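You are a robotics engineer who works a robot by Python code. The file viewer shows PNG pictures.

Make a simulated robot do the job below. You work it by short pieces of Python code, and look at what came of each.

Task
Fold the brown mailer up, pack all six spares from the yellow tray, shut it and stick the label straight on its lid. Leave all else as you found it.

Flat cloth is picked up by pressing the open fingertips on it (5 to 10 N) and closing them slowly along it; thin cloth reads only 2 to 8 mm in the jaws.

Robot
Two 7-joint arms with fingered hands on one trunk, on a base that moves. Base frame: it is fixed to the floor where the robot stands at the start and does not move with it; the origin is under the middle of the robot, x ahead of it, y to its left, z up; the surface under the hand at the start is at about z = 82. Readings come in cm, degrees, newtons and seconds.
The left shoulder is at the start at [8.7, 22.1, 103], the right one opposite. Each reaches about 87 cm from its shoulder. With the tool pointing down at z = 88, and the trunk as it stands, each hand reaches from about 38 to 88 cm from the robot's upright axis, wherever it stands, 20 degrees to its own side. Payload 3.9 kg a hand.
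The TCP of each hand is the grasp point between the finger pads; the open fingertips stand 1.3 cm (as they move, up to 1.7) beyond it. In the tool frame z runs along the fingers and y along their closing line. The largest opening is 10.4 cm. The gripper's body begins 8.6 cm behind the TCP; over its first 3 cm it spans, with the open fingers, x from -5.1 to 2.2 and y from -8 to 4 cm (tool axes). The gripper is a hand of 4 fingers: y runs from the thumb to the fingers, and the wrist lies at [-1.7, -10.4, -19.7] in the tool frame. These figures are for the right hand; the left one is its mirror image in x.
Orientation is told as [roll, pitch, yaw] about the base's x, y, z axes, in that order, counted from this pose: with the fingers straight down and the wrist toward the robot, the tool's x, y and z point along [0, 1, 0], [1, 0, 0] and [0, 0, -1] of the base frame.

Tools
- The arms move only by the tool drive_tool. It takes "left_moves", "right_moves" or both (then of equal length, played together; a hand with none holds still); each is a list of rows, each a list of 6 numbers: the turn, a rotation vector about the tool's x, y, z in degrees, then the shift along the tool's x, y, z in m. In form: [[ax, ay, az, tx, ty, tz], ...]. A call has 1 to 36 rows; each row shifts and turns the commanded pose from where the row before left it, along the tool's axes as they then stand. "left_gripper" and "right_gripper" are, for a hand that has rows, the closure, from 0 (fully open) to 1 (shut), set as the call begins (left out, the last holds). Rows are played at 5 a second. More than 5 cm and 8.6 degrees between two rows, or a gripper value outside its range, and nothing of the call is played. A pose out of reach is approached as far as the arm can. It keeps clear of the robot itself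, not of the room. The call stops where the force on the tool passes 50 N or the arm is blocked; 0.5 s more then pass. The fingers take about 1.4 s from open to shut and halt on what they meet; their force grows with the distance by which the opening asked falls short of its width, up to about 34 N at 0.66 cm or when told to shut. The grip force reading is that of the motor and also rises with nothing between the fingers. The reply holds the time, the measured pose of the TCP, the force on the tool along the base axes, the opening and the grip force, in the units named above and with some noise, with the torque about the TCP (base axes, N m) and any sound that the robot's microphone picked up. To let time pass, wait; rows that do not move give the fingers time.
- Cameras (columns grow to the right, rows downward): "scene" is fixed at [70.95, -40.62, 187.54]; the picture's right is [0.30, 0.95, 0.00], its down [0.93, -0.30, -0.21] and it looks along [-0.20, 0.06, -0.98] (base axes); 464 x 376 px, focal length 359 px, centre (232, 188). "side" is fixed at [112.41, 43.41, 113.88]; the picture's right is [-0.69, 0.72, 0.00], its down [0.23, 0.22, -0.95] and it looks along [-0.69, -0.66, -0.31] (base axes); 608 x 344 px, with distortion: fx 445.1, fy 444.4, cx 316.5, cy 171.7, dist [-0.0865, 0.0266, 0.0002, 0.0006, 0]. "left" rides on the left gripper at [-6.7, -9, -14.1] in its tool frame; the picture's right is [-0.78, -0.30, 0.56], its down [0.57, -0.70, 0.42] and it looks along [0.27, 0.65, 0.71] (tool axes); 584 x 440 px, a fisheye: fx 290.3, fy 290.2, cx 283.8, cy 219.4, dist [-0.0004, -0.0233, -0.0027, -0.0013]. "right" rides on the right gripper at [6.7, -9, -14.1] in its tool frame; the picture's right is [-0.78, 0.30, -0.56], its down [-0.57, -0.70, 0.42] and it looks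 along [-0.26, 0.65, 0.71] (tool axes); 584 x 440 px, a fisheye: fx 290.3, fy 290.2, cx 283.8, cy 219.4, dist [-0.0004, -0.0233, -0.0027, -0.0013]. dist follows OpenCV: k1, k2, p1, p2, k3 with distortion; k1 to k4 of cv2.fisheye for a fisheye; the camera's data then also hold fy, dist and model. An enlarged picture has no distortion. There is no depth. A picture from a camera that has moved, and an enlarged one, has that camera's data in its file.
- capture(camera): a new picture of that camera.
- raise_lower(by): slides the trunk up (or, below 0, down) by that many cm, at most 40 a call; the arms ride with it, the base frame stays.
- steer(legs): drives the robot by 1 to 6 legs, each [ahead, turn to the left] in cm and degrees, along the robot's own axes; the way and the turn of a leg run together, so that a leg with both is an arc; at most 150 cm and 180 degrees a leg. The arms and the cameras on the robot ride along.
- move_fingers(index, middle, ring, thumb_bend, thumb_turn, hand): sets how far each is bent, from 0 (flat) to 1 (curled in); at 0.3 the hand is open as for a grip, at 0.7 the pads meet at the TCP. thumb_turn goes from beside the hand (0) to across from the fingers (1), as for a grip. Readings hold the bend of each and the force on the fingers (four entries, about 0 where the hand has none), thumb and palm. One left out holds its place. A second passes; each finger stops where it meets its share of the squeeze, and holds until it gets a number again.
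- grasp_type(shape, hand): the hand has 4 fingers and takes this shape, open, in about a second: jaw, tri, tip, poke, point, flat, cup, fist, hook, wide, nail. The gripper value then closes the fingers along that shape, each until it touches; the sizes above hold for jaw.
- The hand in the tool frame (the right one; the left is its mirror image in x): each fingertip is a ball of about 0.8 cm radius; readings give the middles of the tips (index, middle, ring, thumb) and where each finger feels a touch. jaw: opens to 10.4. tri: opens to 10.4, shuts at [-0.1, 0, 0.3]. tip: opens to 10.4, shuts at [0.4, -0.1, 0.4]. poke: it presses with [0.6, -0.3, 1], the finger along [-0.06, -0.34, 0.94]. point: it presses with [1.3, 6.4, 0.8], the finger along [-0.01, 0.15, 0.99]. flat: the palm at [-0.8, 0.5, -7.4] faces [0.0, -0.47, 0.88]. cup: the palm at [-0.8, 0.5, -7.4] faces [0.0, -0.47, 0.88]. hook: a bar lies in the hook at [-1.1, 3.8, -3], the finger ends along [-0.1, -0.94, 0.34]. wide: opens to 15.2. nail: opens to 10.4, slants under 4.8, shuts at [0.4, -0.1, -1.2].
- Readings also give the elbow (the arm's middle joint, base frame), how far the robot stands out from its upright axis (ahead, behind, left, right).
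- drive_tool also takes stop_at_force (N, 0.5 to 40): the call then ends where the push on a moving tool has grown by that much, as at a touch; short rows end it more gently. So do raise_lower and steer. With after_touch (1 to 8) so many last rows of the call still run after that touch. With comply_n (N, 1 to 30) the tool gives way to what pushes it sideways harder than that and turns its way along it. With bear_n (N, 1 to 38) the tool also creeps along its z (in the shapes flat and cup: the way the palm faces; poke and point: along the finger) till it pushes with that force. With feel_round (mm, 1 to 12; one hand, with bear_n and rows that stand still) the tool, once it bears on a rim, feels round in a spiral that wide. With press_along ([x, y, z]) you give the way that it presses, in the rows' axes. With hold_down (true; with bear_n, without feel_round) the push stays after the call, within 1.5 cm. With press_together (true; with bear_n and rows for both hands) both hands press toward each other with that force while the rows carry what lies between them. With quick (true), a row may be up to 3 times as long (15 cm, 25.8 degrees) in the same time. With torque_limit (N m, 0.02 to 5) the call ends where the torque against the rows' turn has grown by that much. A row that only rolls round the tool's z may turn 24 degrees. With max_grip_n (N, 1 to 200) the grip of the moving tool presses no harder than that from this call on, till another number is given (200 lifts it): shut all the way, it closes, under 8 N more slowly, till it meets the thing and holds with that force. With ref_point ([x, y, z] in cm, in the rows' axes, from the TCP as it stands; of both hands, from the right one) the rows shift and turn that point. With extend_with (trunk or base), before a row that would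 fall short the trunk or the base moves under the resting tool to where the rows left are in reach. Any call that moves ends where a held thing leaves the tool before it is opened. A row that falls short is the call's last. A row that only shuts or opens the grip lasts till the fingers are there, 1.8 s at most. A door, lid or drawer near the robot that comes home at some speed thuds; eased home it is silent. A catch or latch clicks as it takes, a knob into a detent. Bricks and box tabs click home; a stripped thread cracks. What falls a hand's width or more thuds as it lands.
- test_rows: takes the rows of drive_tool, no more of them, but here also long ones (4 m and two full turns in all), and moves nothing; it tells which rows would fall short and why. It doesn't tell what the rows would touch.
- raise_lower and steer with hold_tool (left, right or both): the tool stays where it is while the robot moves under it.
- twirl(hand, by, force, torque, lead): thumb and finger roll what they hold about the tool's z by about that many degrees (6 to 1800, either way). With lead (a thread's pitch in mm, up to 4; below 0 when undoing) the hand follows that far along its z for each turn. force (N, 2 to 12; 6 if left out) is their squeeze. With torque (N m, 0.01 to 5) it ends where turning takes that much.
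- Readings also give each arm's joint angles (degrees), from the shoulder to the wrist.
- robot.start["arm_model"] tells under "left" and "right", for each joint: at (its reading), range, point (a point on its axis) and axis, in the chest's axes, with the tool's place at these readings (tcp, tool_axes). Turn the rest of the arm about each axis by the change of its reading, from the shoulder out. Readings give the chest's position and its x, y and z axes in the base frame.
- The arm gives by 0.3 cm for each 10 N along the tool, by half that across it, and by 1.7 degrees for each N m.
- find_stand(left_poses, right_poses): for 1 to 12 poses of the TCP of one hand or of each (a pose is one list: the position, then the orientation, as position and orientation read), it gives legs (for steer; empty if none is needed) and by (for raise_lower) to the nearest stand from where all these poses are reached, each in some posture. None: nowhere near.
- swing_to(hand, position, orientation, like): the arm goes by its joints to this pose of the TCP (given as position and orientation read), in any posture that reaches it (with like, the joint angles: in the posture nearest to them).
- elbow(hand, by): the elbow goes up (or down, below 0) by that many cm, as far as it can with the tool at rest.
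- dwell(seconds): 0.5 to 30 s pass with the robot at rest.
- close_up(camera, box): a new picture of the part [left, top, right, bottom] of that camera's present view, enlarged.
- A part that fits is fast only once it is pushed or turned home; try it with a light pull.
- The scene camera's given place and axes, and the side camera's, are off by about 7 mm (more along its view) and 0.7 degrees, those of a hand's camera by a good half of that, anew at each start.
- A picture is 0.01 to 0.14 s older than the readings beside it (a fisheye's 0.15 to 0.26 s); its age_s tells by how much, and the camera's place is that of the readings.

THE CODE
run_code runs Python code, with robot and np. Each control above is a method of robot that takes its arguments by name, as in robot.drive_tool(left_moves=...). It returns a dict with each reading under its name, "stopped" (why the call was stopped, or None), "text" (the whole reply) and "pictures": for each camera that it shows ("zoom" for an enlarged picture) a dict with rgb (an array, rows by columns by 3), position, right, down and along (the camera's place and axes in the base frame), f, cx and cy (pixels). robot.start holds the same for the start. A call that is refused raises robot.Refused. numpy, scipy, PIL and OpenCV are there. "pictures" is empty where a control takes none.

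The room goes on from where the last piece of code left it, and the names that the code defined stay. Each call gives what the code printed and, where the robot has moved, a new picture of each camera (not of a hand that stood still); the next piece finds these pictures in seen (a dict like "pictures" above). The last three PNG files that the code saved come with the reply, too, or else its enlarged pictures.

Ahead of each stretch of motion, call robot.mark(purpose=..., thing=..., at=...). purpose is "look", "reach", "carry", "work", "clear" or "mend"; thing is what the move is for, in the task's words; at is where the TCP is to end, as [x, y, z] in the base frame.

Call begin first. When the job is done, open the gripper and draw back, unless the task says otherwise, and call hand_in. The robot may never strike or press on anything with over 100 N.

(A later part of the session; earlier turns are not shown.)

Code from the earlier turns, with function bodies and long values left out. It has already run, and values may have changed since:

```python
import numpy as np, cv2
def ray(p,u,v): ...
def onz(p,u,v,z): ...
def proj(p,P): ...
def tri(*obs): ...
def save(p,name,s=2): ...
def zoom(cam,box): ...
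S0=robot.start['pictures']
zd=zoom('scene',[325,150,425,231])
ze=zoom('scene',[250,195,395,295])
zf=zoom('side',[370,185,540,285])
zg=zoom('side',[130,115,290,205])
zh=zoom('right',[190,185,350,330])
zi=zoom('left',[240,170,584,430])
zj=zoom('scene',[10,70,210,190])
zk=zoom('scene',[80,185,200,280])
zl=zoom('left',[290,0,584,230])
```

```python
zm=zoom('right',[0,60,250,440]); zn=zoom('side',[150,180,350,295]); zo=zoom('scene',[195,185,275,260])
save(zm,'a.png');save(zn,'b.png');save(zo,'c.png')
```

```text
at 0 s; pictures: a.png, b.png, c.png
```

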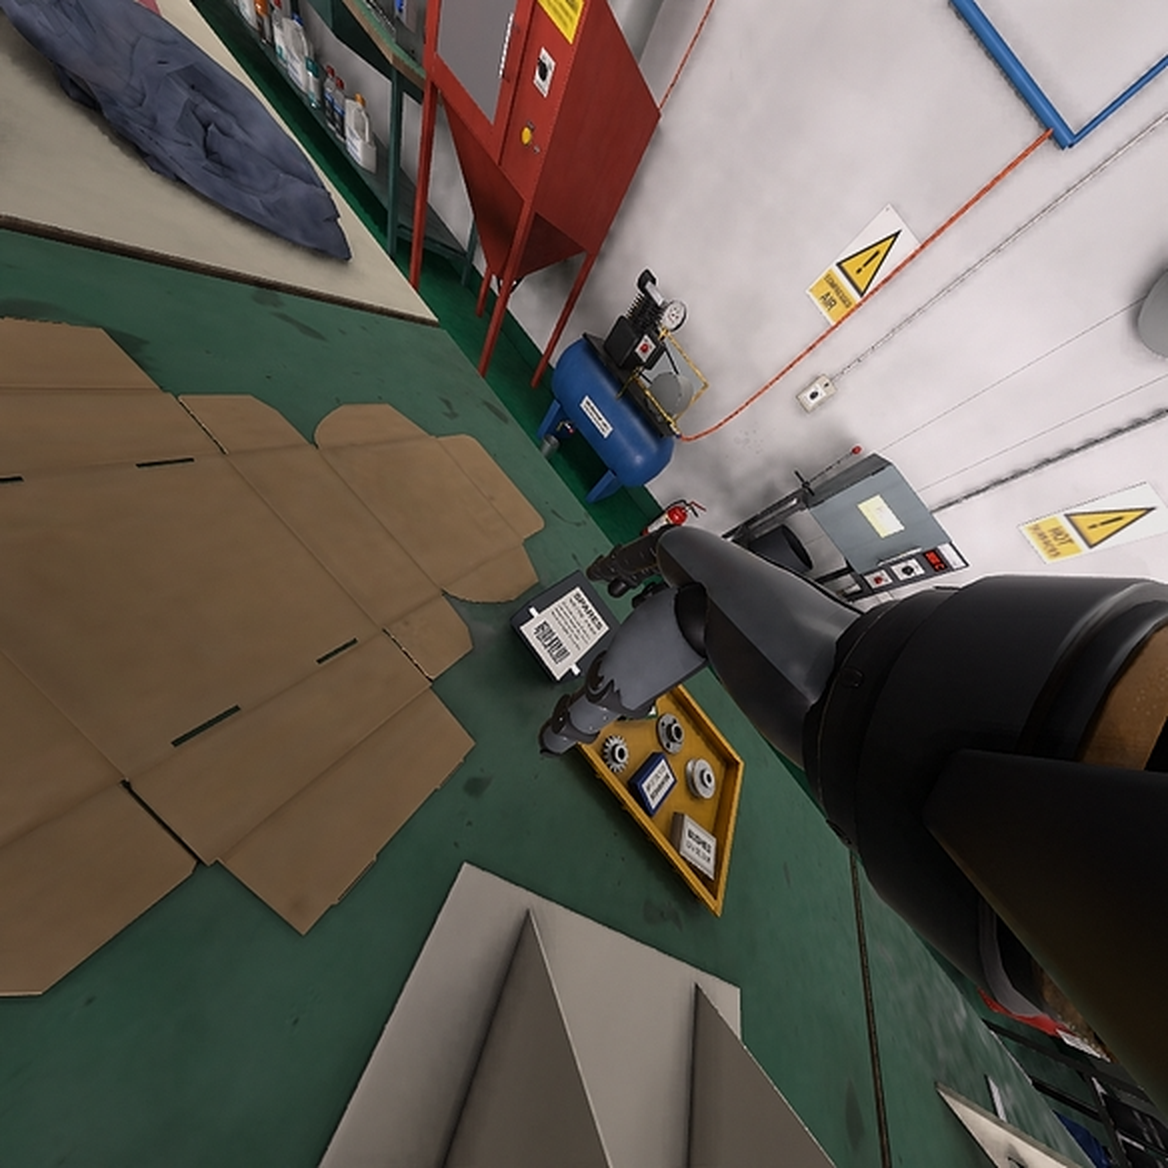

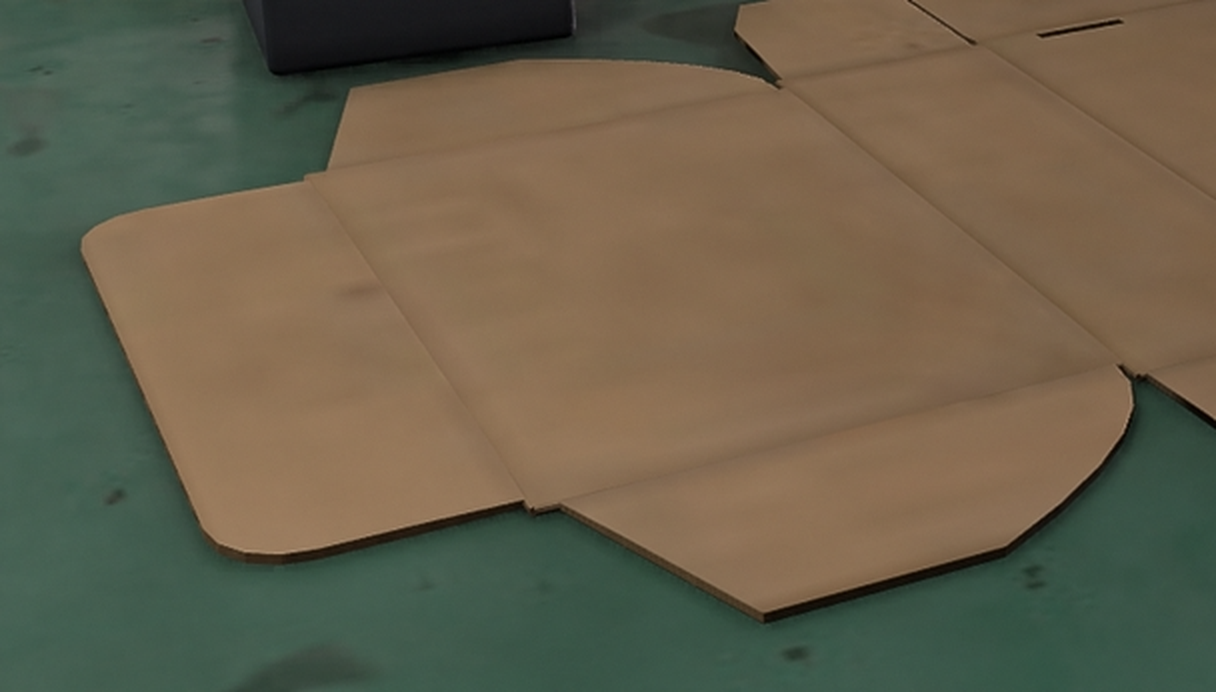

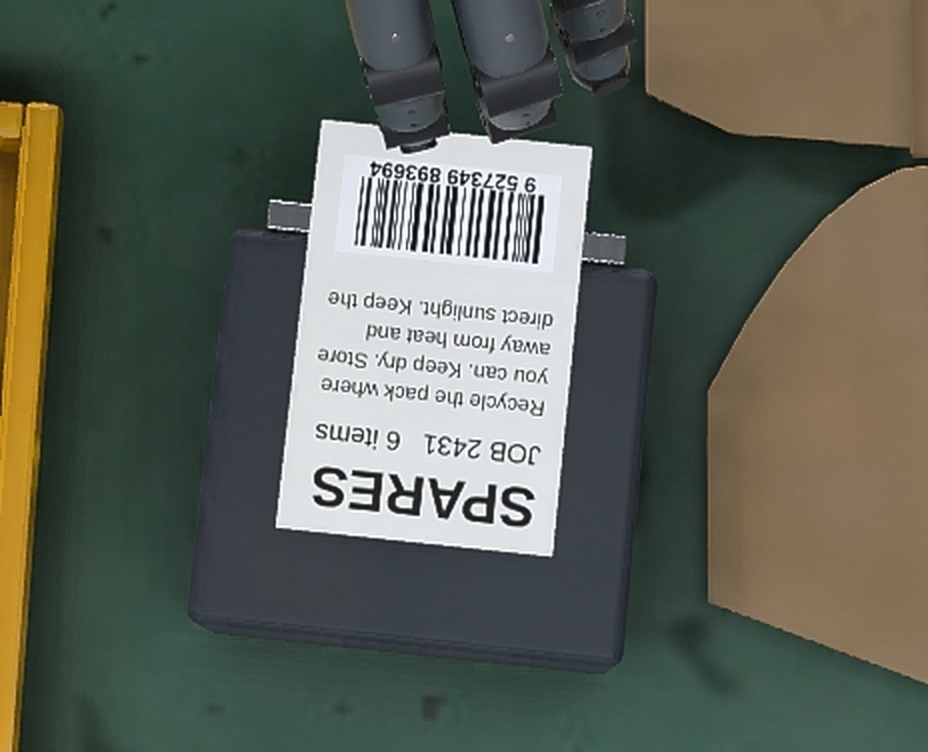

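```python
from scipy.optimize import least_squares
from scipy.spatial.transform import Rotation as Rot
camof={'za':'scene','zb':'scene','zc':'scene','zd':'scene','ze':'scene','zo':'scene','zf':'side','zg':'side','zn':'side','zi':'left','zl':'left','zh':'right','zm':'right'}
OBS={
'slotRF':[('za',415,415),('zi',1078,182),('zm',206,726)],
'slotRB':[('za',419.5,670.5),('zl',821,970),('zm',337,651),('zn',1080,28)],
'slotLF':[('zb',306.5,419.5),('zf',480,217),('zi',345,308)],
'slotLB':[('zb',323,676.5),('zf',209,285),('zi',310,172),('zm',165,462.5)],
'fwL':[('zb',296,93),('zf',810,145),('zi',408,582)],
'earLF1':[('zb',532,142),('zf',1005,260),('zi',237,527)],
'earLF2':[('zb',457,109),('zf',957,212),('zi',288,560)],
'innLB':[('zd',848,223),('zf',596,640),('zi',110,197),('zm',101,327)],
'outLB':[('zd',594,242),('zf',302,469),('zi',193,157)],
'earLB':[('zd',599,421),('zf',68,524),('zi',189,100),('zm',250,395)],
'earRB':[('zc',168,411),('zl',915,718),('zm',472,648),('zn',739,5)],
'dustR1':[('ze',61,376),('zl',630,631),('zh',367,275),('zn',351,88),('zg',582,608)],
'dustR2':[('ze',60,241),('zl',701,668),('zh',185,413)],
'dustL1':[('ze',880,384),('zn',764,613),('zl',82,943),('zm',388,404)],
'lidR':[('ze',212,448),('zn',304,176),('zl',465,692)],
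'lidL':[('ze',732,454),('zn',533,510),('zl',146,881)],
'labFL':[('zo',553,556),('zh',650,318),('zg',548,306),('zl',824,377)],
'labFR':[('zo',276,527),('zh',872,618),('zg',511,242)],
'labNL':[('zo',592,147),('zh',231,609),('zg',947,267),('zl',1055,436)],
'labNR':[('zo',322,120),('zh',505,987),('zg',888,209)],
'outRB':[('zc',159,232),('zl',1082,783),('zm',432,683)],
}
cams=['scene','side','left','right']
def corr(p,c):
    q=dict(p); R=Rot.from_rotvec(np.radians(c[3:])).as_matrix()
    q['position']=p['position']+c[:3]
    for k in('right','down','along'): q[k]=R@p[k]
    return q
G=globals()
names=list(OBS)
X0=np.array([tri(*[(G[z],u/2,v/2) for z,u,v in OBS[n]])[0] for n in names])
def res(x):
    C=x[:24].reshape(4,6);X=x[24:].reshape(-1,3);r=[]
    for i,n in enumerate(names):
        for z,u,v in OBS[n]:
            p=corr(G[z],C[cams.index(camof[z])])
            r+=list((proj(p,X[i])-[u/2,v/2])/0.8)
    for j,s in enumerate([.5,.5,.25,.25]): r+=list(C[j]/s)
    # base level
    zs=[X[names.index(n)][2] for n in('slotRF','slotRB','slotLF','slotLB')]
    r+=list((np.array(zs)-np.mean(zs))/0.03)
    return np.array(r)
sol=least_squares(res,np.r_[np.zeros(24),X0.ravel()],loss='soft_l1')
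CC=dict(zip(cams,sol.x[:24].reshape(4,6)));XP=dict(zip(names,sol.x[24:].reshape(-1,3)))
print(CC); print(np.std(sol.fun),np.abs(sol.fun).max())
for n,x0 in zip(names,X0):print(n,XP[n],x0)
```

```text
{'scene': array([-0.11,  0.51,  0.4 , -0.4 , -0.17, -0.05]), 'side': array([ 0.08,  0.07,  0.33, -0.33,  0.23,  0.62]), 'left': array([-0.04, -0.71, -0.31,  0.02,  0.16, -0.37]), 'right': array([ 0.04,  0.15,  0.05,  0.25, -0.02,  0.05])}
0.5002613246327884 2.835315951020336
slotRF [ 37.87 -14.73  82.36] [ 37.82 -14.66  81.86]
slotRB [ 46.31 -17.5   82.36] [ 46.21 -17.19  81.68]
slotLF [45.48  8.27 82.37] [45.42  9.05 81.77]
slotLB [53.91  5.5  82.35] [53.96  6.12 81.7 ]
fwL [34.48 12.3  82.36] [34.14 13.15 81.5 ]
earLF1 [38.59 19.25 82.39] [38.38 20.17 81.72]
earLF2 [36.67 17.24 82.49] [36.4  18.13 81.73]
innLB [62.38 20.45 82.32] [62.52 21.12 81.92]
outLB [60.42 12.38 82.3 ] [60.57 13.06 82.09]
earLB [65.98 10.18 82.32] [66.13 10.79 81.88]
earRB [ 53.23 -28.49  82.32] [ 53.16 -28.21  81.86]
dustR1 [ 68.05 -31.46  82.28] [ 67.9  -31.01  81.88]
dustR2 [ 62.31 -29.58  82.34] [ 62.42 -29.45  82.43]
dustL1 [79.69  3.8  82.25] [79.83  4.32 81.92]
lidR [ 73.21 -25.99  82.18] [ 73.17 -25.27  82.  ]
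lidL [80.55 -3.7  82.19] [80.57 -2.93 82.06]
labFL [ 65.8  -35.72  89.5 ] [ 65.72 -35.39  89.29]
labFR [ 62.77 -42.64  89.53] [ 62.39 -42.48  89.01]
labNL [ 55.43 -31.16  89.48] [ 55.38 -30.89  89.14]
labNR [ 52.39 -38.07  89.47] [ 52.01 -37.93  88.79]
outRB [ 47.49 -26.9   82.31] [ 47.61 -26.87  82.24]
at 0 s; pictures: none, as the robot has not moved
```

```python
def cs(p): return corr(p,CC['scene'])
def cd(p): return corr(p,CC['side'])
BO=np.mean([XP[n] for n in('slotRF','slotRB','slotLF','slotLB')],0); BO[2]=0
vv=(XP['slotLF']+XP['slotLB']-XP['slotRF']-XP['slotRB']); BYAW=np.degrees(np.arctan2(vv[1],vv[0]))-90
print(BO,BYAW)
def Rz(a): return Rot.from_euler('z',a,degrees=True).as_matrix()
def Rx(a): return Rot.from_euler('x',a,degrees=True).as_matrix()
def Ry(a): return Rot.from_euler('y',a,degrees=True).as_matrix()
def tob(P): return Rz(-BYAW)@(np.asarray(P,float)-BO)
def tow(P): return Rz(BYAW)@np.asarray(P,float)+BO
pts={'za':{'fwR':(397,88),'notchR':(734,90),'notchL':(797,91),'notchbot':(766,118),'earRF_a':(168,134),'earRF_b':(240,102),'earRF_c':(168,285),'earRF_d':(178,295),'earRF_root':(398,94),'earRF_root2':(400,297),'outRF':(157,299),'rimRF':(140,311),'baseRF':(398,303),'slotRF1':(408,367),'slotRF2':(422,463),'tableedge':(400,27),'tableedge2':(900,55)},
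'zb':{'fwL':(296,93),'earLF_b':(457,109),'earLF_a':(532,142),'earLF_c':(544,292),'outLF':(555,307),'rimLF':(574,320),'baseLF':(318,308),'earLFroot':(310,301),'tab1':(826,468),'tab2':(843,637),'tab3':(851,724)},
'zd':{'innLB':(848,223),'outLB':(594,242),'rimLB':(611,230),'earLB1':(586,258),'earLB2':(599,421),'earLB3':(526,458),'hingeL':(357,476),'lidLroot':(333,480),'baseLB':(350,237),'bwL':(342,240),'backcrease':(100,234),'lidcrease':(100,472)},
'ze':{'lidR':(212,448),'lidL':(732,454),'tuckR':(224,449),'tuckL':(721,454),'tuckend':(470,615),'dustR1':(61,376),'dustR2':(60,241),'dustR0':(211,432),'dustL1':(880,384),'dustL2':(870,250),'dustL3':(790,140),'dustL4':(760,117),'lidRroot':(207,94)},
'zo':{}}
for z in pts:
    for n,(u,v) in pts[z].items(): print(n,tob(onz(cs(G[z]),u/2,v/2,82.3)))
for n in ('labFL','labFR','labNL','labNR'): print(n,tob(XP[n]))
for n,(u,v) in {'dispNR':(232,230),'dispNL':(656,270),'dispFL':(622,662),'dispFR':(188,615),'barR':(268,200),'barL':(627,236)}.items(): print(n,onz(cs(zo),u/2,v/2,89.4),tob(onz(cs(zo),u/2,v/2,89.4)))
for n,(u,v) in {'standA':(895,468),'standB':(273,619),'standC':(232,352)}.items(): print(n,onz(cs(zj),u/2,v/2,82.3))
for n,(u,v) in {'trayNR':(107,53),'trayNL':(888,90),'trayFL':(849,681),'trayFR':(31,638)}.items(): print(n,onz(cs(zk),u/2,v/2,85.5))
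```

```text
[45.89 -4.61  0.  ] -18.296608167704292
fwR [-16.22 -12.5   82.3 ]
notchR [-16.23  -1.01  82.3 ]
notchL [-16.21   1.14  82.3 ]
notchbot [-15.21   0.04  82.3 ]
earRF_a [-14.47 -20.33  82.3 ]
earRF_b [-15.66 -17.87  82.3 ]
earRF_c [ -8.99 -20.34  82.3 ]
earRF_d [ -8.64 -20.    82.3 ]
earRF_root [-16.   -12.47  82.3 ]
earRF_root2 [ -8.62 -12.52  82.3 ]
outRF [ -8.49 -20.71  82.3 ]
rimRF [ -8.05 -21.28  82.3 ]
baseRF [ -8.41 -12.59  82.3 ]
slotRF1 [ -6.13 -12.29  82.3 ]
slotRF2 [ -2.75 -11.88  82.3 ]
tableedge [-18.47 -12.37  82.3 ]
tableedge2 [-17.57   4.71  82.3 ]
fwL [-16.23  12.51  82.3 ]
earLF_b [-15.68  17.95  82.3 ]
earLF_a [-14.49  20.41  82.3 ]
earLF_c [-9.07 20.4  82.3 ]
outLF [-8.54 20.73 82.3 ]
rimLF [-8.08 21.33 82.3 ]
baseLF [-8.44 12.78 82.3 ]
earLFroot [-8.69 12.53 82.3 ]
tab1 [-2.92 29.28 82.3 ]
tab2 [ 2.92 29.29 82.3 ]
tab3 [ 5.88 29.27 82.3 ]
innLB [ 7.76 28.99 82.3 ]
outLB [ 8.47 20.69 82.3 ]
rimLB [ 8.07 21.27 82.3 ]
earLB1 [ 9.01 20.38 82.3 ]
earLB2 [14.41 20.38 82.3 ]
earLB3 [15.64 17.94 82.3 ]
hingeL [16.28 12.49 82.3 ]
lidLroot [16.42 11.71 82.3 ]
baseLB [ 8.38 12.77 82.3 ]
bwL [ 8.48 12.5  82.3 ]
backcrease [ 8.35  4.64 82.3 ]
lidcrease [16.23  4.26 82.3 ]
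lidR [ 32.62 -11.73  82.3 ]
lidL [32.64 11.69 82.3 ]
tuckR [ 32.66 -11.19  82.3 ]
tuckL [32.65 11.19 82.3 ]
tuckend [39.8 -0.4 82.3]
dustR1 [ 29.48 -18.52  82.3 ]
dustR2 [ 23.33 -18.54  82.3 ]
dustR0 [ 31.91 -11.76  82.3 ]
dustL1 [29.45 18.59 82.3 ]
dustL2 [23.38 18.61 82.3 ]
dustL3 [18.31 15.3  82.3 ]
dustL4 [17.25 13.99 82.3 ]
lidRroot [ 16.41 -11.65  82.3 ]
labFL [ 28.67 -23.28  89.5 ]
labFR [ 27.97 -30.81  89.53]
labNL [ 17.39 -22.21  89.48]
labNR [ 16.68 -29.73  89.47]
dispNR [ 54.59 -41.39  89.4 ] [ 19.81 -32.19  89.4 ]
dispNL [ 59.22 -30.57  89.4 ] [ 20.81 -20.46  89.4 ]
dispFL [ 69.06 -34.81  89.4 ] [ 31.47 -21.4   89.4 ]
dispFR [ 64.29 -45.61  89.4 ] [ 30.34 -33.15  89.4 ]
barR [ 54.09 -40.19  89.4 ] [ 18.96 -31.21  89.4 ]
barL [ 58.08 -31.04  89.4 ] [ 19.87 -21.26  89.4 ]
standA [ 35.29 -38.81  82.3 ]
standB [ 32.75 -80.42  82.3 ]
standC [ 13.76 -79.1   82.3 ]
trayNR [ 38.59 -72.77  85.5 ]
trayNL [ 48.95 -45.08  85.5 ]
trayFL [ 69.27 -52.56  85.5 ]
trayFR [ 58.83 -80.32  85.5 ]
at 0 s; pictures: none, as the robot has not moved
```

```python
zp=zoom('side',[410,75,510,165]); zq=zoom('side',[215,10,315,100]); zr=zoom('left',[170,130,300,240])
save(zp,'a.png');save(zq,'b.png');save(zr,'c.png',1.5)
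```

```text
at 0 s; pictures: a.png, b.png, c.png
```

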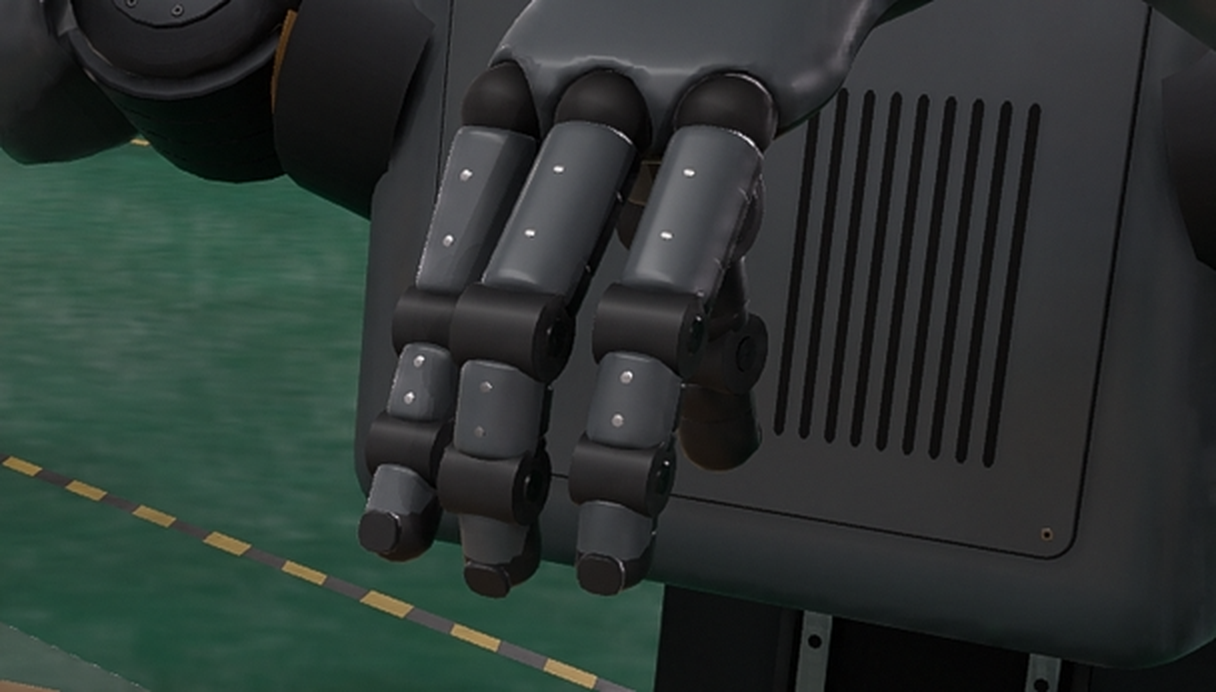

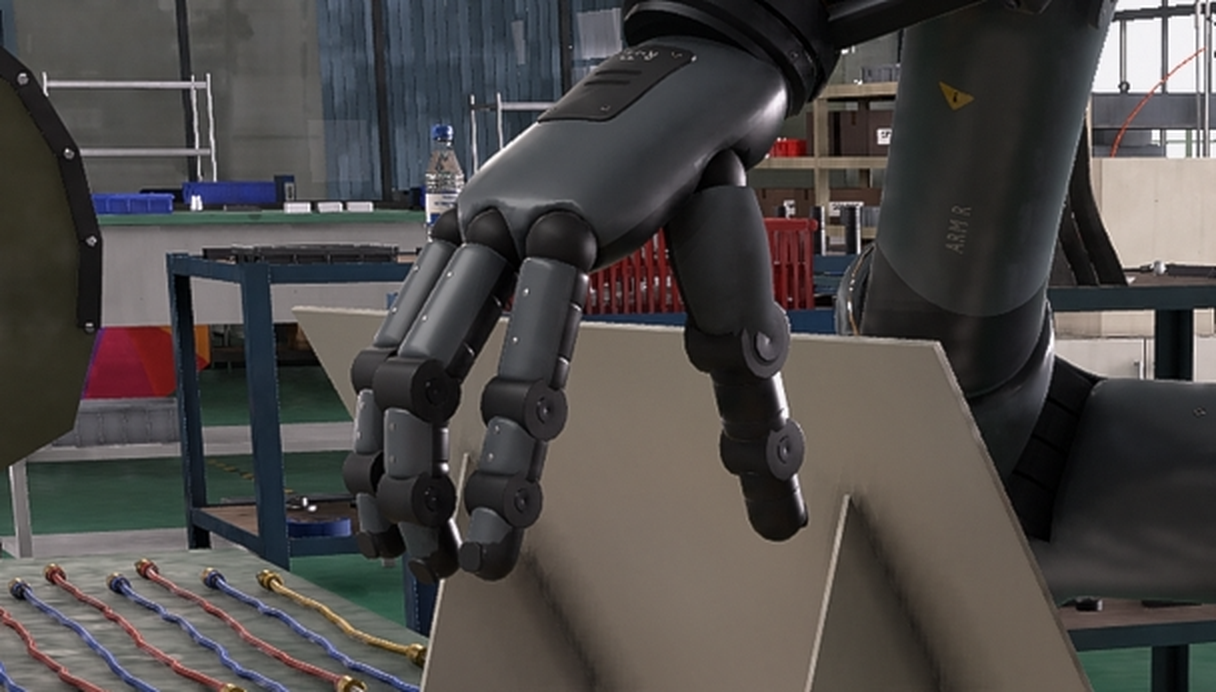

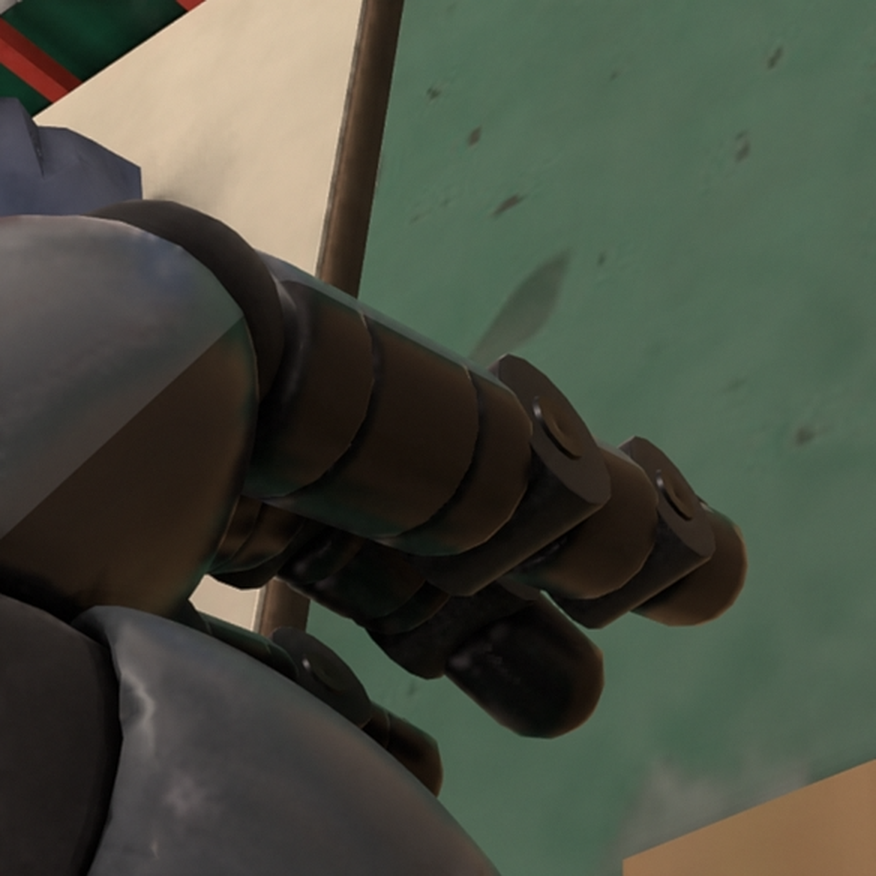

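```python
zs=[zoom('scene',[x0,y0,x0+70,y0+57]) for x0,y0 in((12,105),(70,88),(128,76))]
for z in zs: print(z['f'],z['cx'],z['cy'])
# top corners of the stand
T1,e=tri((cs(zj),27/2,430/2),(cd(zq),293/2,308/2)); print(T1,e)
B1=onz(cs(zj),232/2,349/2,82.3)
along=np.array([35.29-32.75,80.42-38.81,0]); 
W,H=1260,800
uu,vv=np.meshgrid(np.linspace(1.02,-.02,W),np.linspace(1.03,-.03,H))
P=B1+uu[...,None]*along+vv[...,None]*(T1-B1)
out=np.zeros((H,W,3),np.uint8)
for z in zs:
    px=proj(cs(z),P.reshape(-1,3)).reshape(H,W,2).astype(np.float32)
    im=cv2.remap(z['rgb'],px[...,0]-.5,px[...,1]-.5,cv2.INTER_CUBIC)
    m=(px[...,0]>1)&(px[...,0]<463)&(px[...,1]>1)&(px[...,1]<375)
    out[m]=im[m]
save(out,'a.png',1); save(zs[1],'b.png')
```

```text
2367.5 1452.4 547.5
2367.5 1069.8 659.6
2367.5 687.2 738.8
[ 28.73 -80.23 108.32] [0.02, 0.02]
at 0 s; pictures: a.png, b.png
```

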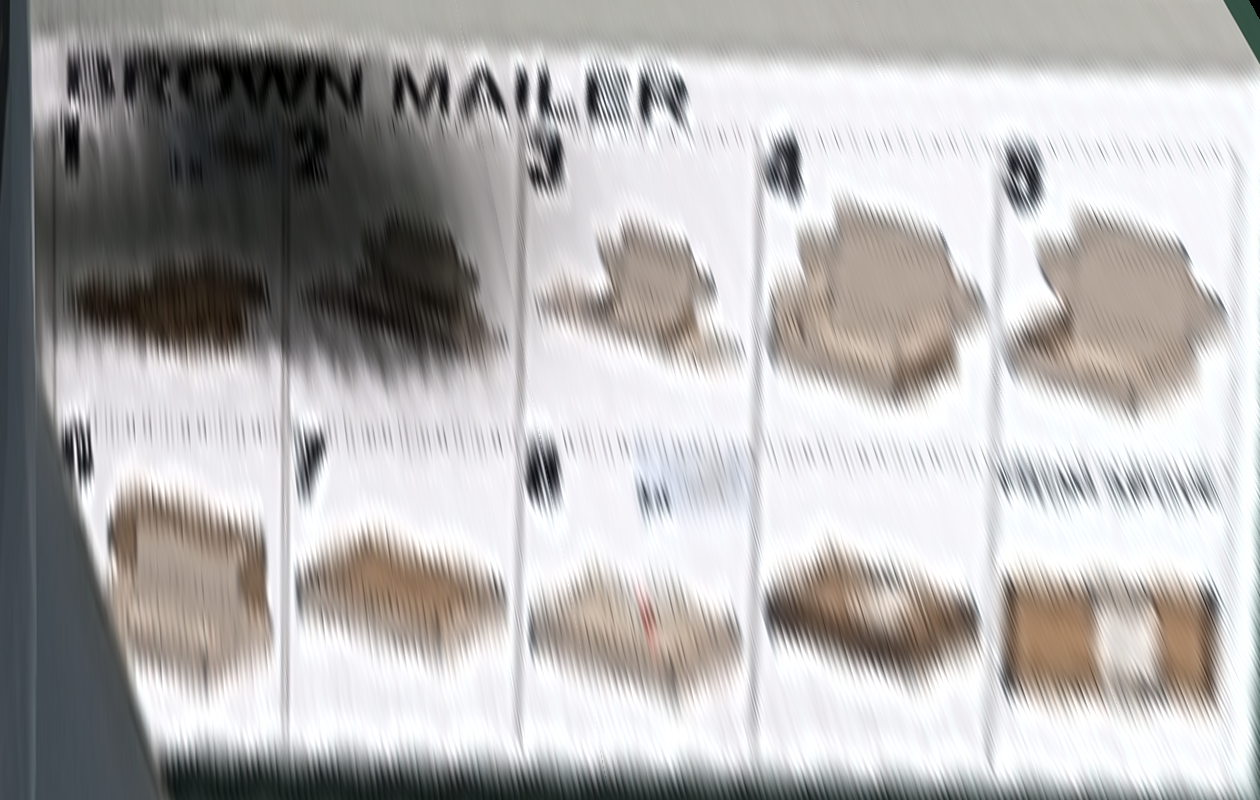

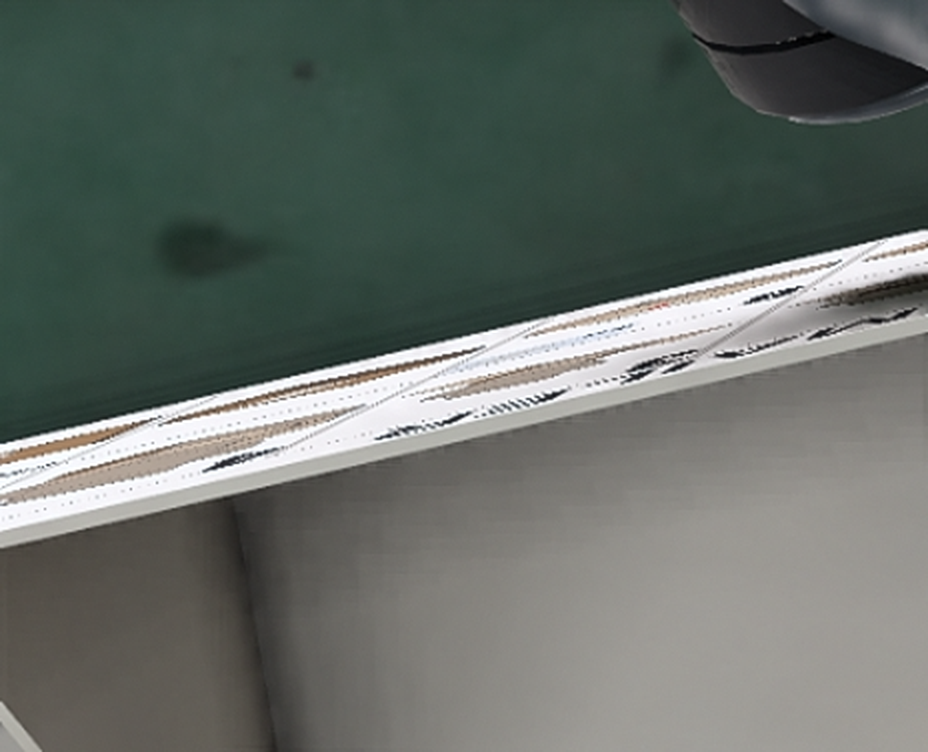

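```python
AM=robot.start['arm_model']
R0=np.array([[0,1,0],[1,0,0],[0,0,-1.]]).T
def fk(hand,q):
    m=AM[hand]; R=np.eye(3); t=np.zeros(3); pts=[]; axs=[]
    for i in range(7):
        p=np.array(m['point'][i]); a=np.array(m['axis'][i]); a=a/np.linalg.norm(a)
        pts.append(R@p+t); axs.append(R@a)
        Ri=Rot.from_rotvec(a*np.radians(q[i]-m['at'][i])).as_matrix()
        t=R@(p-Ri@p)+t; R=R@Ri
    T=np.array(m['tool_axes']).T; U,_,Vt=np.linalg.svd(T); T=U@Vt
    return R@np.array(m['tcp'])+t, R@T, np.array(pts), np.array(axs)
def ik(hand,P,R,q0,chest,iters=80,bias=0.0):
    # chest=(pos,yaw)
    Rc=Rz(chest[1]); Pc=Rc.T@(P-chest[0]); Rg=Rc.T@R
    q=np.array(q0,float); rg=np.array(AM[hand]['range'])
    for it in range(iters):
        p,Rr,pts,axs=fk(hand,q)
        e=np.r_[(Pc-p)/20,Rot.from_matrix(Rg@Rr.T).as_rotvec()]
        if np.linalg.norm(e)<2e-4: break
        J=np.vstack([np.cross(axs,p-pts).T/20,axs.T])
        w=np.ones(7)
        for k in range(3):
            Jw=J*w; dq=w*(Jw.T@np.linalg.solve(Jw@Jw.T+1e-3*np.eye(6),e))
            s=min(1,0.2/max(1e-9,np.abs(dq).max())); qn=q+np.degrees(dq*s)
            bad=((qn<rg[:,0])|(qn>rg[:,1]))&(w>0)
            if not bad.any(): break
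            w[bad]=0
        q=np.clip(qn,rg[:,0],rg[:,1])
    p,Rr,pts,axs=fk(hand,q)
    return q,np.linalg.norm(Pc-p),np.degrees(np.linalg.norm(Rot.from_matrix(Rg@Rr.T).as_rotvec())),pts@Rc.T+chest[0]
def ori2R(o): return Rot.from_euler('xyz',o,degrees=True).as_matrix()@R0
def R2ori(R): return Rot.from_matrix(R@R0.T).as_euler('xyz',degrees=True)
def HR(yaw=0,fwd=0,roll=0):
    "tool attitude in the box frame: yaw, fingers pitched forward by fwd, roll about the hand's horizontal y"
    return Rz(yaw)@Rx(roll)@Ry(-fwd)@R0
for h in('left','right'):
    p,R,pts,ax=fk(h,AM[h]['at']); print(np.linalg.norm(pts[3]-pts[1]),np.linalg.norm(pts[5]-pts[3]))
tests=[('left',(-16,6,83),HR(0,20)),('right',(3,-7,83),HR(20,0)),('left',(31,13.5,83),HR(0,0)),('left',(27,19,83),HR(-90,20)),('left',(0,29,83),HR(-90,20)),('left',(0,12,86),HR(-90,0)),('right',(0,-12,86),HR(90,0)),('right',(0,-29,83),HR(90,20)),('right',(-8,-25,83),HR(0,20))]
for D,V,hd,Z in((50,0,0,120),(55,0,0,120),(48,-10,0,120),(50,0,0,128)):
    print(D,V,hd,Z)
    for h,P,R in tests:
        q,e,er,pts=ik(h,np.array(P,float),R,AM[h]['at'],(np.array([-D,V,Z]),hd))
        print('  ',h,P,q.round(0),round(e,1),round(er,1),'elb',pts[3].round(0),'wr',pts[5].round(0))
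print('stand',tob([31.3,-38.6,108.3]),tob(T1),tob(B1+along),tob([35.29,-38.81,82]))
print(onz(zi,640/2,700/2,25),onz(zi,540/2,645/2,25),onz(zi,810/2,1160/2,25))
print('bench',tob(onz(cs(S0['scene']),452,72,82)),tob(onz(corr(zm,CC['right']),437/2,325/2,82)),tob(onz(corr(zm,CC['right']),0/2,230/2,82)))
```

```text
29.072118945821614 35.21661681649729
29.06737862277918 35.28173606839663
50 0 0 120
   left (-16, 6, 83) [-12.  39. -68. 130. -52. -73.  79.] 0.0 0.0 elb [-48.  38.  96.] wr [-33.   8.  98.]
   right (3, -7, 83) [ 30.  46. -57. 115.  20. -64.  52.] 0.0 0.0 elb [-27. -40. 102.] wr [ -6. -12. 103.]
   left (31, 13.5, 83) [  76.   10. -102.   16.   92.  -34.   32.] 0.6 0.3 elb [-14.  18. 112.] wr [ 20.  15. 102.]
   left (27, 19, 83) [ 67.  22. -18.  15.  91. -84. -99.] 9.1 4.3 elb [-13.  26. 113.] wr [ 19.  33. 101.]
   left (0, 29, 83) [ 14.  40.   1.  85.  97. -95. -82.] 0.0 0.0 elb [-33.  41.  99.] wr [ 2. 46. 98.]
   left (0, 12, 86) [ 29.  51. -36. 110.  84. -71. -45.] 0.0 0.0 elb [-28.  42. 105.] wr [  2.  22. 106.]
   right (0, -12, 86) [ 28.  48. -33. 110.  82. -74. -45.] 0.0 0.0 elb [-28. -41. 104.] wr [  2. -22. 106.]
   right (0, -29, 83) [ 14.  43.  -2.  85. 100. -92. -82.] 0.0 0.0 elb [-33. -42. 100.] wr [  2. -46.  98.]
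   right (-8, -25, 83) [-66. 142.   7. 130. -33. -52. 158.] 2.5 4.9 elb [-29. -43. 132.] wr [-24. -29. 101.]
55 0 0 120
   left (-16, 6, 83) [  4.  42. -71. 128. -40. -77.  84.] 0.0 0.0 elb [-45.  40.  97.] wr [-33.   8.  98.]
   right (3, -7, 83) [ 35.  42. -57. 105.  25. -61.  48.] 0.0 0.0 elb [-30. -38. 103.] wr [ -6. -12. 103.]
   left (31, 13.5, 83) [ 73.   9. -99.  14.  93. -33.  29.] 7.9 2.9 elb [-19.  18. 111.] wr [ 14.  17. 100.]
   left (27, 19, 83) [ 60.  24. -19.  31.  90. -77. -91.] 11.7 9.8 elb [-20.  28. 110.] wr [ 14.  31. 102.]
   left (0, 29, 83) [ 26.  43.  -9.  70. 101. -92. -86.] 0.0 0.0 elb [-33.  40. 102.] wr [ 2. 46. 98.]
   left (0, 12, 86) [ 37.  46. -38.  97.  86. -73. -50.] 0.0 0.0 elb [-29.  40. 105.] wr [  2.  22. 106.]
   right (0, -12, 86) [ 36.  44. -36.  97.  85. -75. -50.] 0.0 0.0 elb [-29. -39. 105.] wr [  2. -22. 106.]
   right (0, -29, 83) [ 26.  42.  -8.  70. 100. -93. -86.] 0.0 0.0 elb [-33. -40. 102.] wr [  2. -46.  98.]
   right (-8, -25, 83) [-61. 142.   8. 126. -30. -42. 158.] 4.2 6.4 elb [-34. -43. 133.] wr [-24. -29. 103.]
48 -10 0 120
   left (-16, 6, 83) [-65.  -1. -36. 139. -34. -24.  13.] 0.0 0.0 elb [-66.   6. 105.] wr [-33.   8.  98.]
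   right (3, -7, 83) [ 41.  35. -70. 110.  16. -70.  65.] 0.0 0.0 elb [-20. -44. 102.] wr [ -6. -12. 103.]
   left (31, 13.5, 83) [ 58.  28. -51.  43.  45. -45.  29.] 0.0 0.0 elb [-14.  19. 109.] wr [ 21.  15. 103.]
   left (27, 19, 83) [  62.   30.  -16.   19.   90.  -89. -103.] 8.5 6.9 elb [-13.  21. 113.] wr [ 19.  32. 102.]
   left (0, 29, 83) [  16.   43.   10.   72.   96. -106.  -91.] 0.0 0.0 elb [-31.  32. 101.] wr [ 2. 46. 98.]
   left (0, 12, 86) [ 14.  51. -16. 111.  86. -83. -57.] 0.0 0.0 elb [-32.  34. 102.] wr [  2.  22. 106.]
   right (0, -12, 86) [ 36.  42. -47. 112.  75. -67. -32.] 0.0 0.0 elb [-22. -48. 104.] wr [  2. -22. 106.]
   right (0, -29, 83) [ 10.  42. -11. 100.  98. -81. -72.] 0.0 0.0 elb [-33. -51.  99.] wr [  2. -46.  98.]
   right (-8, -25, 83) [-66. 143.  16. 140. -22. -52. 148.] 5.6 11.0 elb [-26. -53. 132.] wr [-22. -33. 105.]
50 0 0 128
   left (-16, 6, 83) [ -3.  42. -75. 116. -53. -70.  96.] 0.0 0.0 elb [-44.  39. 105.] wr [-33.   8.  98.]
   right (3, -7, 83) [ 24.  40. -60. 104.  12. -55.  51.] 0.0 0.0 elb [-29. -38. 107.] wr [ -6. -12. 103.]
   left (31, 13.5, 83) [  68.    9. -109.   16.   93.  -25.   38.] 5.2 2.5 elb [-15.  19. 116.] wr [ 16.  17. 101.]
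   left (27, 19, 83) [  59.   20.  -19.   19.   91.  -77. -103.] 10.7 7.3 elb [-15.  26. 117.] wr [ 17.  32. 102.]
   left (0, 29, 83) [ 17.  38.  -7.  71.  96. -90. -93.] 0.0 0.0 elb [-32.  39. 107.] wr [ 2. 46. 98.]
   left (0, 12, 86) [ 29.  49. -45. 102.  83. -62. -52.] 0.0 0.0 elb [-28.  41. 112.] wr [  2.  22. 106.]
   right (0, -12, 86) [ 25.  44. -39. 101.  79. -67. -53.] 0.0 0.0 elb [-29. -40. 109.] wr [  2. -22. 106.]
   right (0, -29, 83) [ 17.  39.  -8.  71.  98. -89. -93.] 0.0 0.0 elb [-32. -40. 107.] wr [  2. -46.  98.]
   right (-8, -25, 83) [-65. 138.   5. 124. -43. -38. 166.] 8.7 12.6 elb [-30. -45. 140.] wr [-23. -32. 108.]
stand [ -3.18 -36.85 108.3 ] [  7.45 -77.18 108.32] [-17.99 -40.53  82.3 ] [  0.67 -35.8   82.  ]
[14.71 11.57 25.  ] [20.06 17.44 25.  ] [-7.97 20.04 25.  ]
bench [-26.35  43.82  82.  ] [54.28 40.08 82.  ] [ 7.03 41.36 82.  ]
at 0 s; pictures: none, as the robot has not moved
```

```python
def simlegs(legs,x=-0.34,y=0.15,h=0.):
    for a,t in legs:
        for i in range(50):
            h+=t/100; x+=a/50*np.cos(np.radians(h)); y+=a/50*np.sin(np.radians(h)); h+=t/100
    return tob([x,y,0])[:2],h-BYAW
print(simlegs([[-3,-76],[-12,0],[0,57.7]]))
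robot.mark(purpose='reach',thing='brown mailer',at=[42,12,118])
r=robot.raise_lower(by=20); print(r['stopped'],r['right_elbow'],r['left_elbow'])
r=robot.steer(legs=[[-3,-76]]); print(r['text'])
```

```text
(array([-54.42,   1.09]), np.float64(-0.0033918322958328417))
None [16.33, -49.92, 122.02] [30.01, 40.98, 115.81]
t: 6.8
left_position: [20.82, -40.86, 117.91]
left_orientation: [0.0, 0.1, -76.2]
left_ft_force: [-0.3, 0.5, 0.2]
left_torque: [-0.01, -0.04, -0.01]
left_opening: 10.38
left_gripper_force: 0.1
left_shape: jaw
left_bend: [0.3, 0.3, 0.3, 0.3, 0.98]
left_finger forces: [0.1, 0.0, 0.0, 0.1, 0.1, 0.0]
left_fingertips: [[-1.2, 5.95, 0.33], [1.15, 5.97, 0.44], [3.46, 6.04, -0.01], [0.11, -6.02, 0.16]]
left_joint angles: [54.0, 52.9, -24.7, 139.9, 59.9, -115.5, 71.5]
left_elbow: [44.41, -17.33, 116.09]
right_position: [-21.82, -54.14, 124.34]
right_orientation: [-0.1, 0.0, -76.1]
right_ft_force: [0.3, -0.1, 0.3]
right_torque: [-0.03, 0.02, 0.02]
right_opening: 10.37
right_gripper_force: 0.2
right_shape: jaw
right_bend: [0.3, 0.3, 0.3, 0.3, 0.98]
right_finger forces: [0.0, 0.0, 0.0, 0.0, 0.0, 0.0]
right_fingertips: [[1.18, 5.84, 0.31], [-1.11, 5.97, 0.32], [-3.51, 6.02, -0.06], [0.01, -6.01, 0.14]]
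right_joint angles: [30.9, 82.8, 8.8, 125.2, 82.2, -97.3, 42.0]
right_elbow: [-46.56, -26.21, 122.12]
trunk travel left (down, up): [-67.2, 26.8]
robot x, y, heading: [-1.95, 1.72, -76.3]
stands out: [57.3, 24.1, 48.5, 57.4]
chest position: [-2.26, 1.67, 121.98]
chest axes: [[0.2395, -0.9709, 0.0001], [0.9709, 0.2395, -0.0003], [0.0002, 0.0002, 1.0]]
at 7 s; pictures: scene, right, left, side
```

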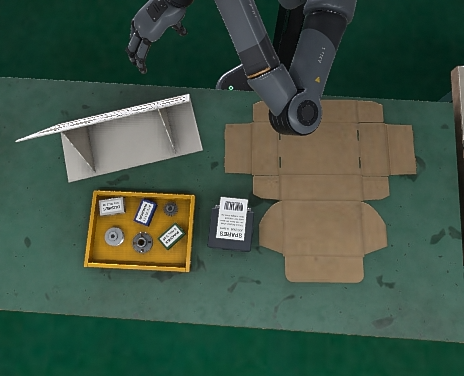

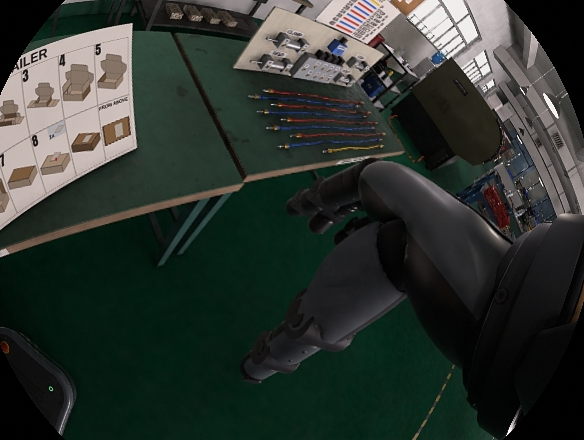

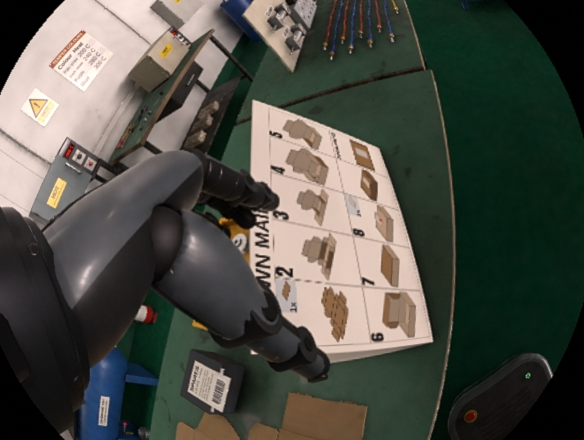

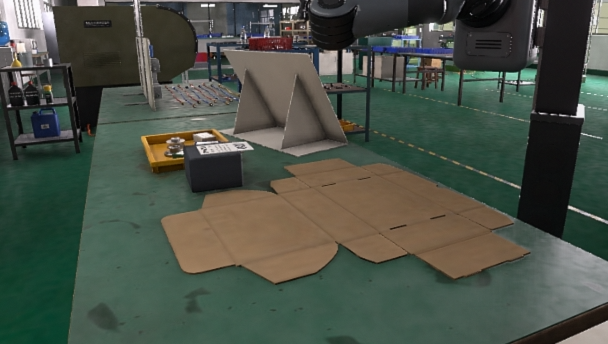

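```python
g1=zoom('left',[255,195,435,365]); g2=zoom('right',[20,90,140,185]); g3=zoom('left',[255,95,405,245])
save(np.rot90(g1['rgb'],-1).copy(),'a.png');save(g2,'b.png');save(np.rot90(g3['rgb'],-1).copy(),'c.png')
SE1=seen
```

```text
at 7 s; pictures: a.png, b.png, c.png
```

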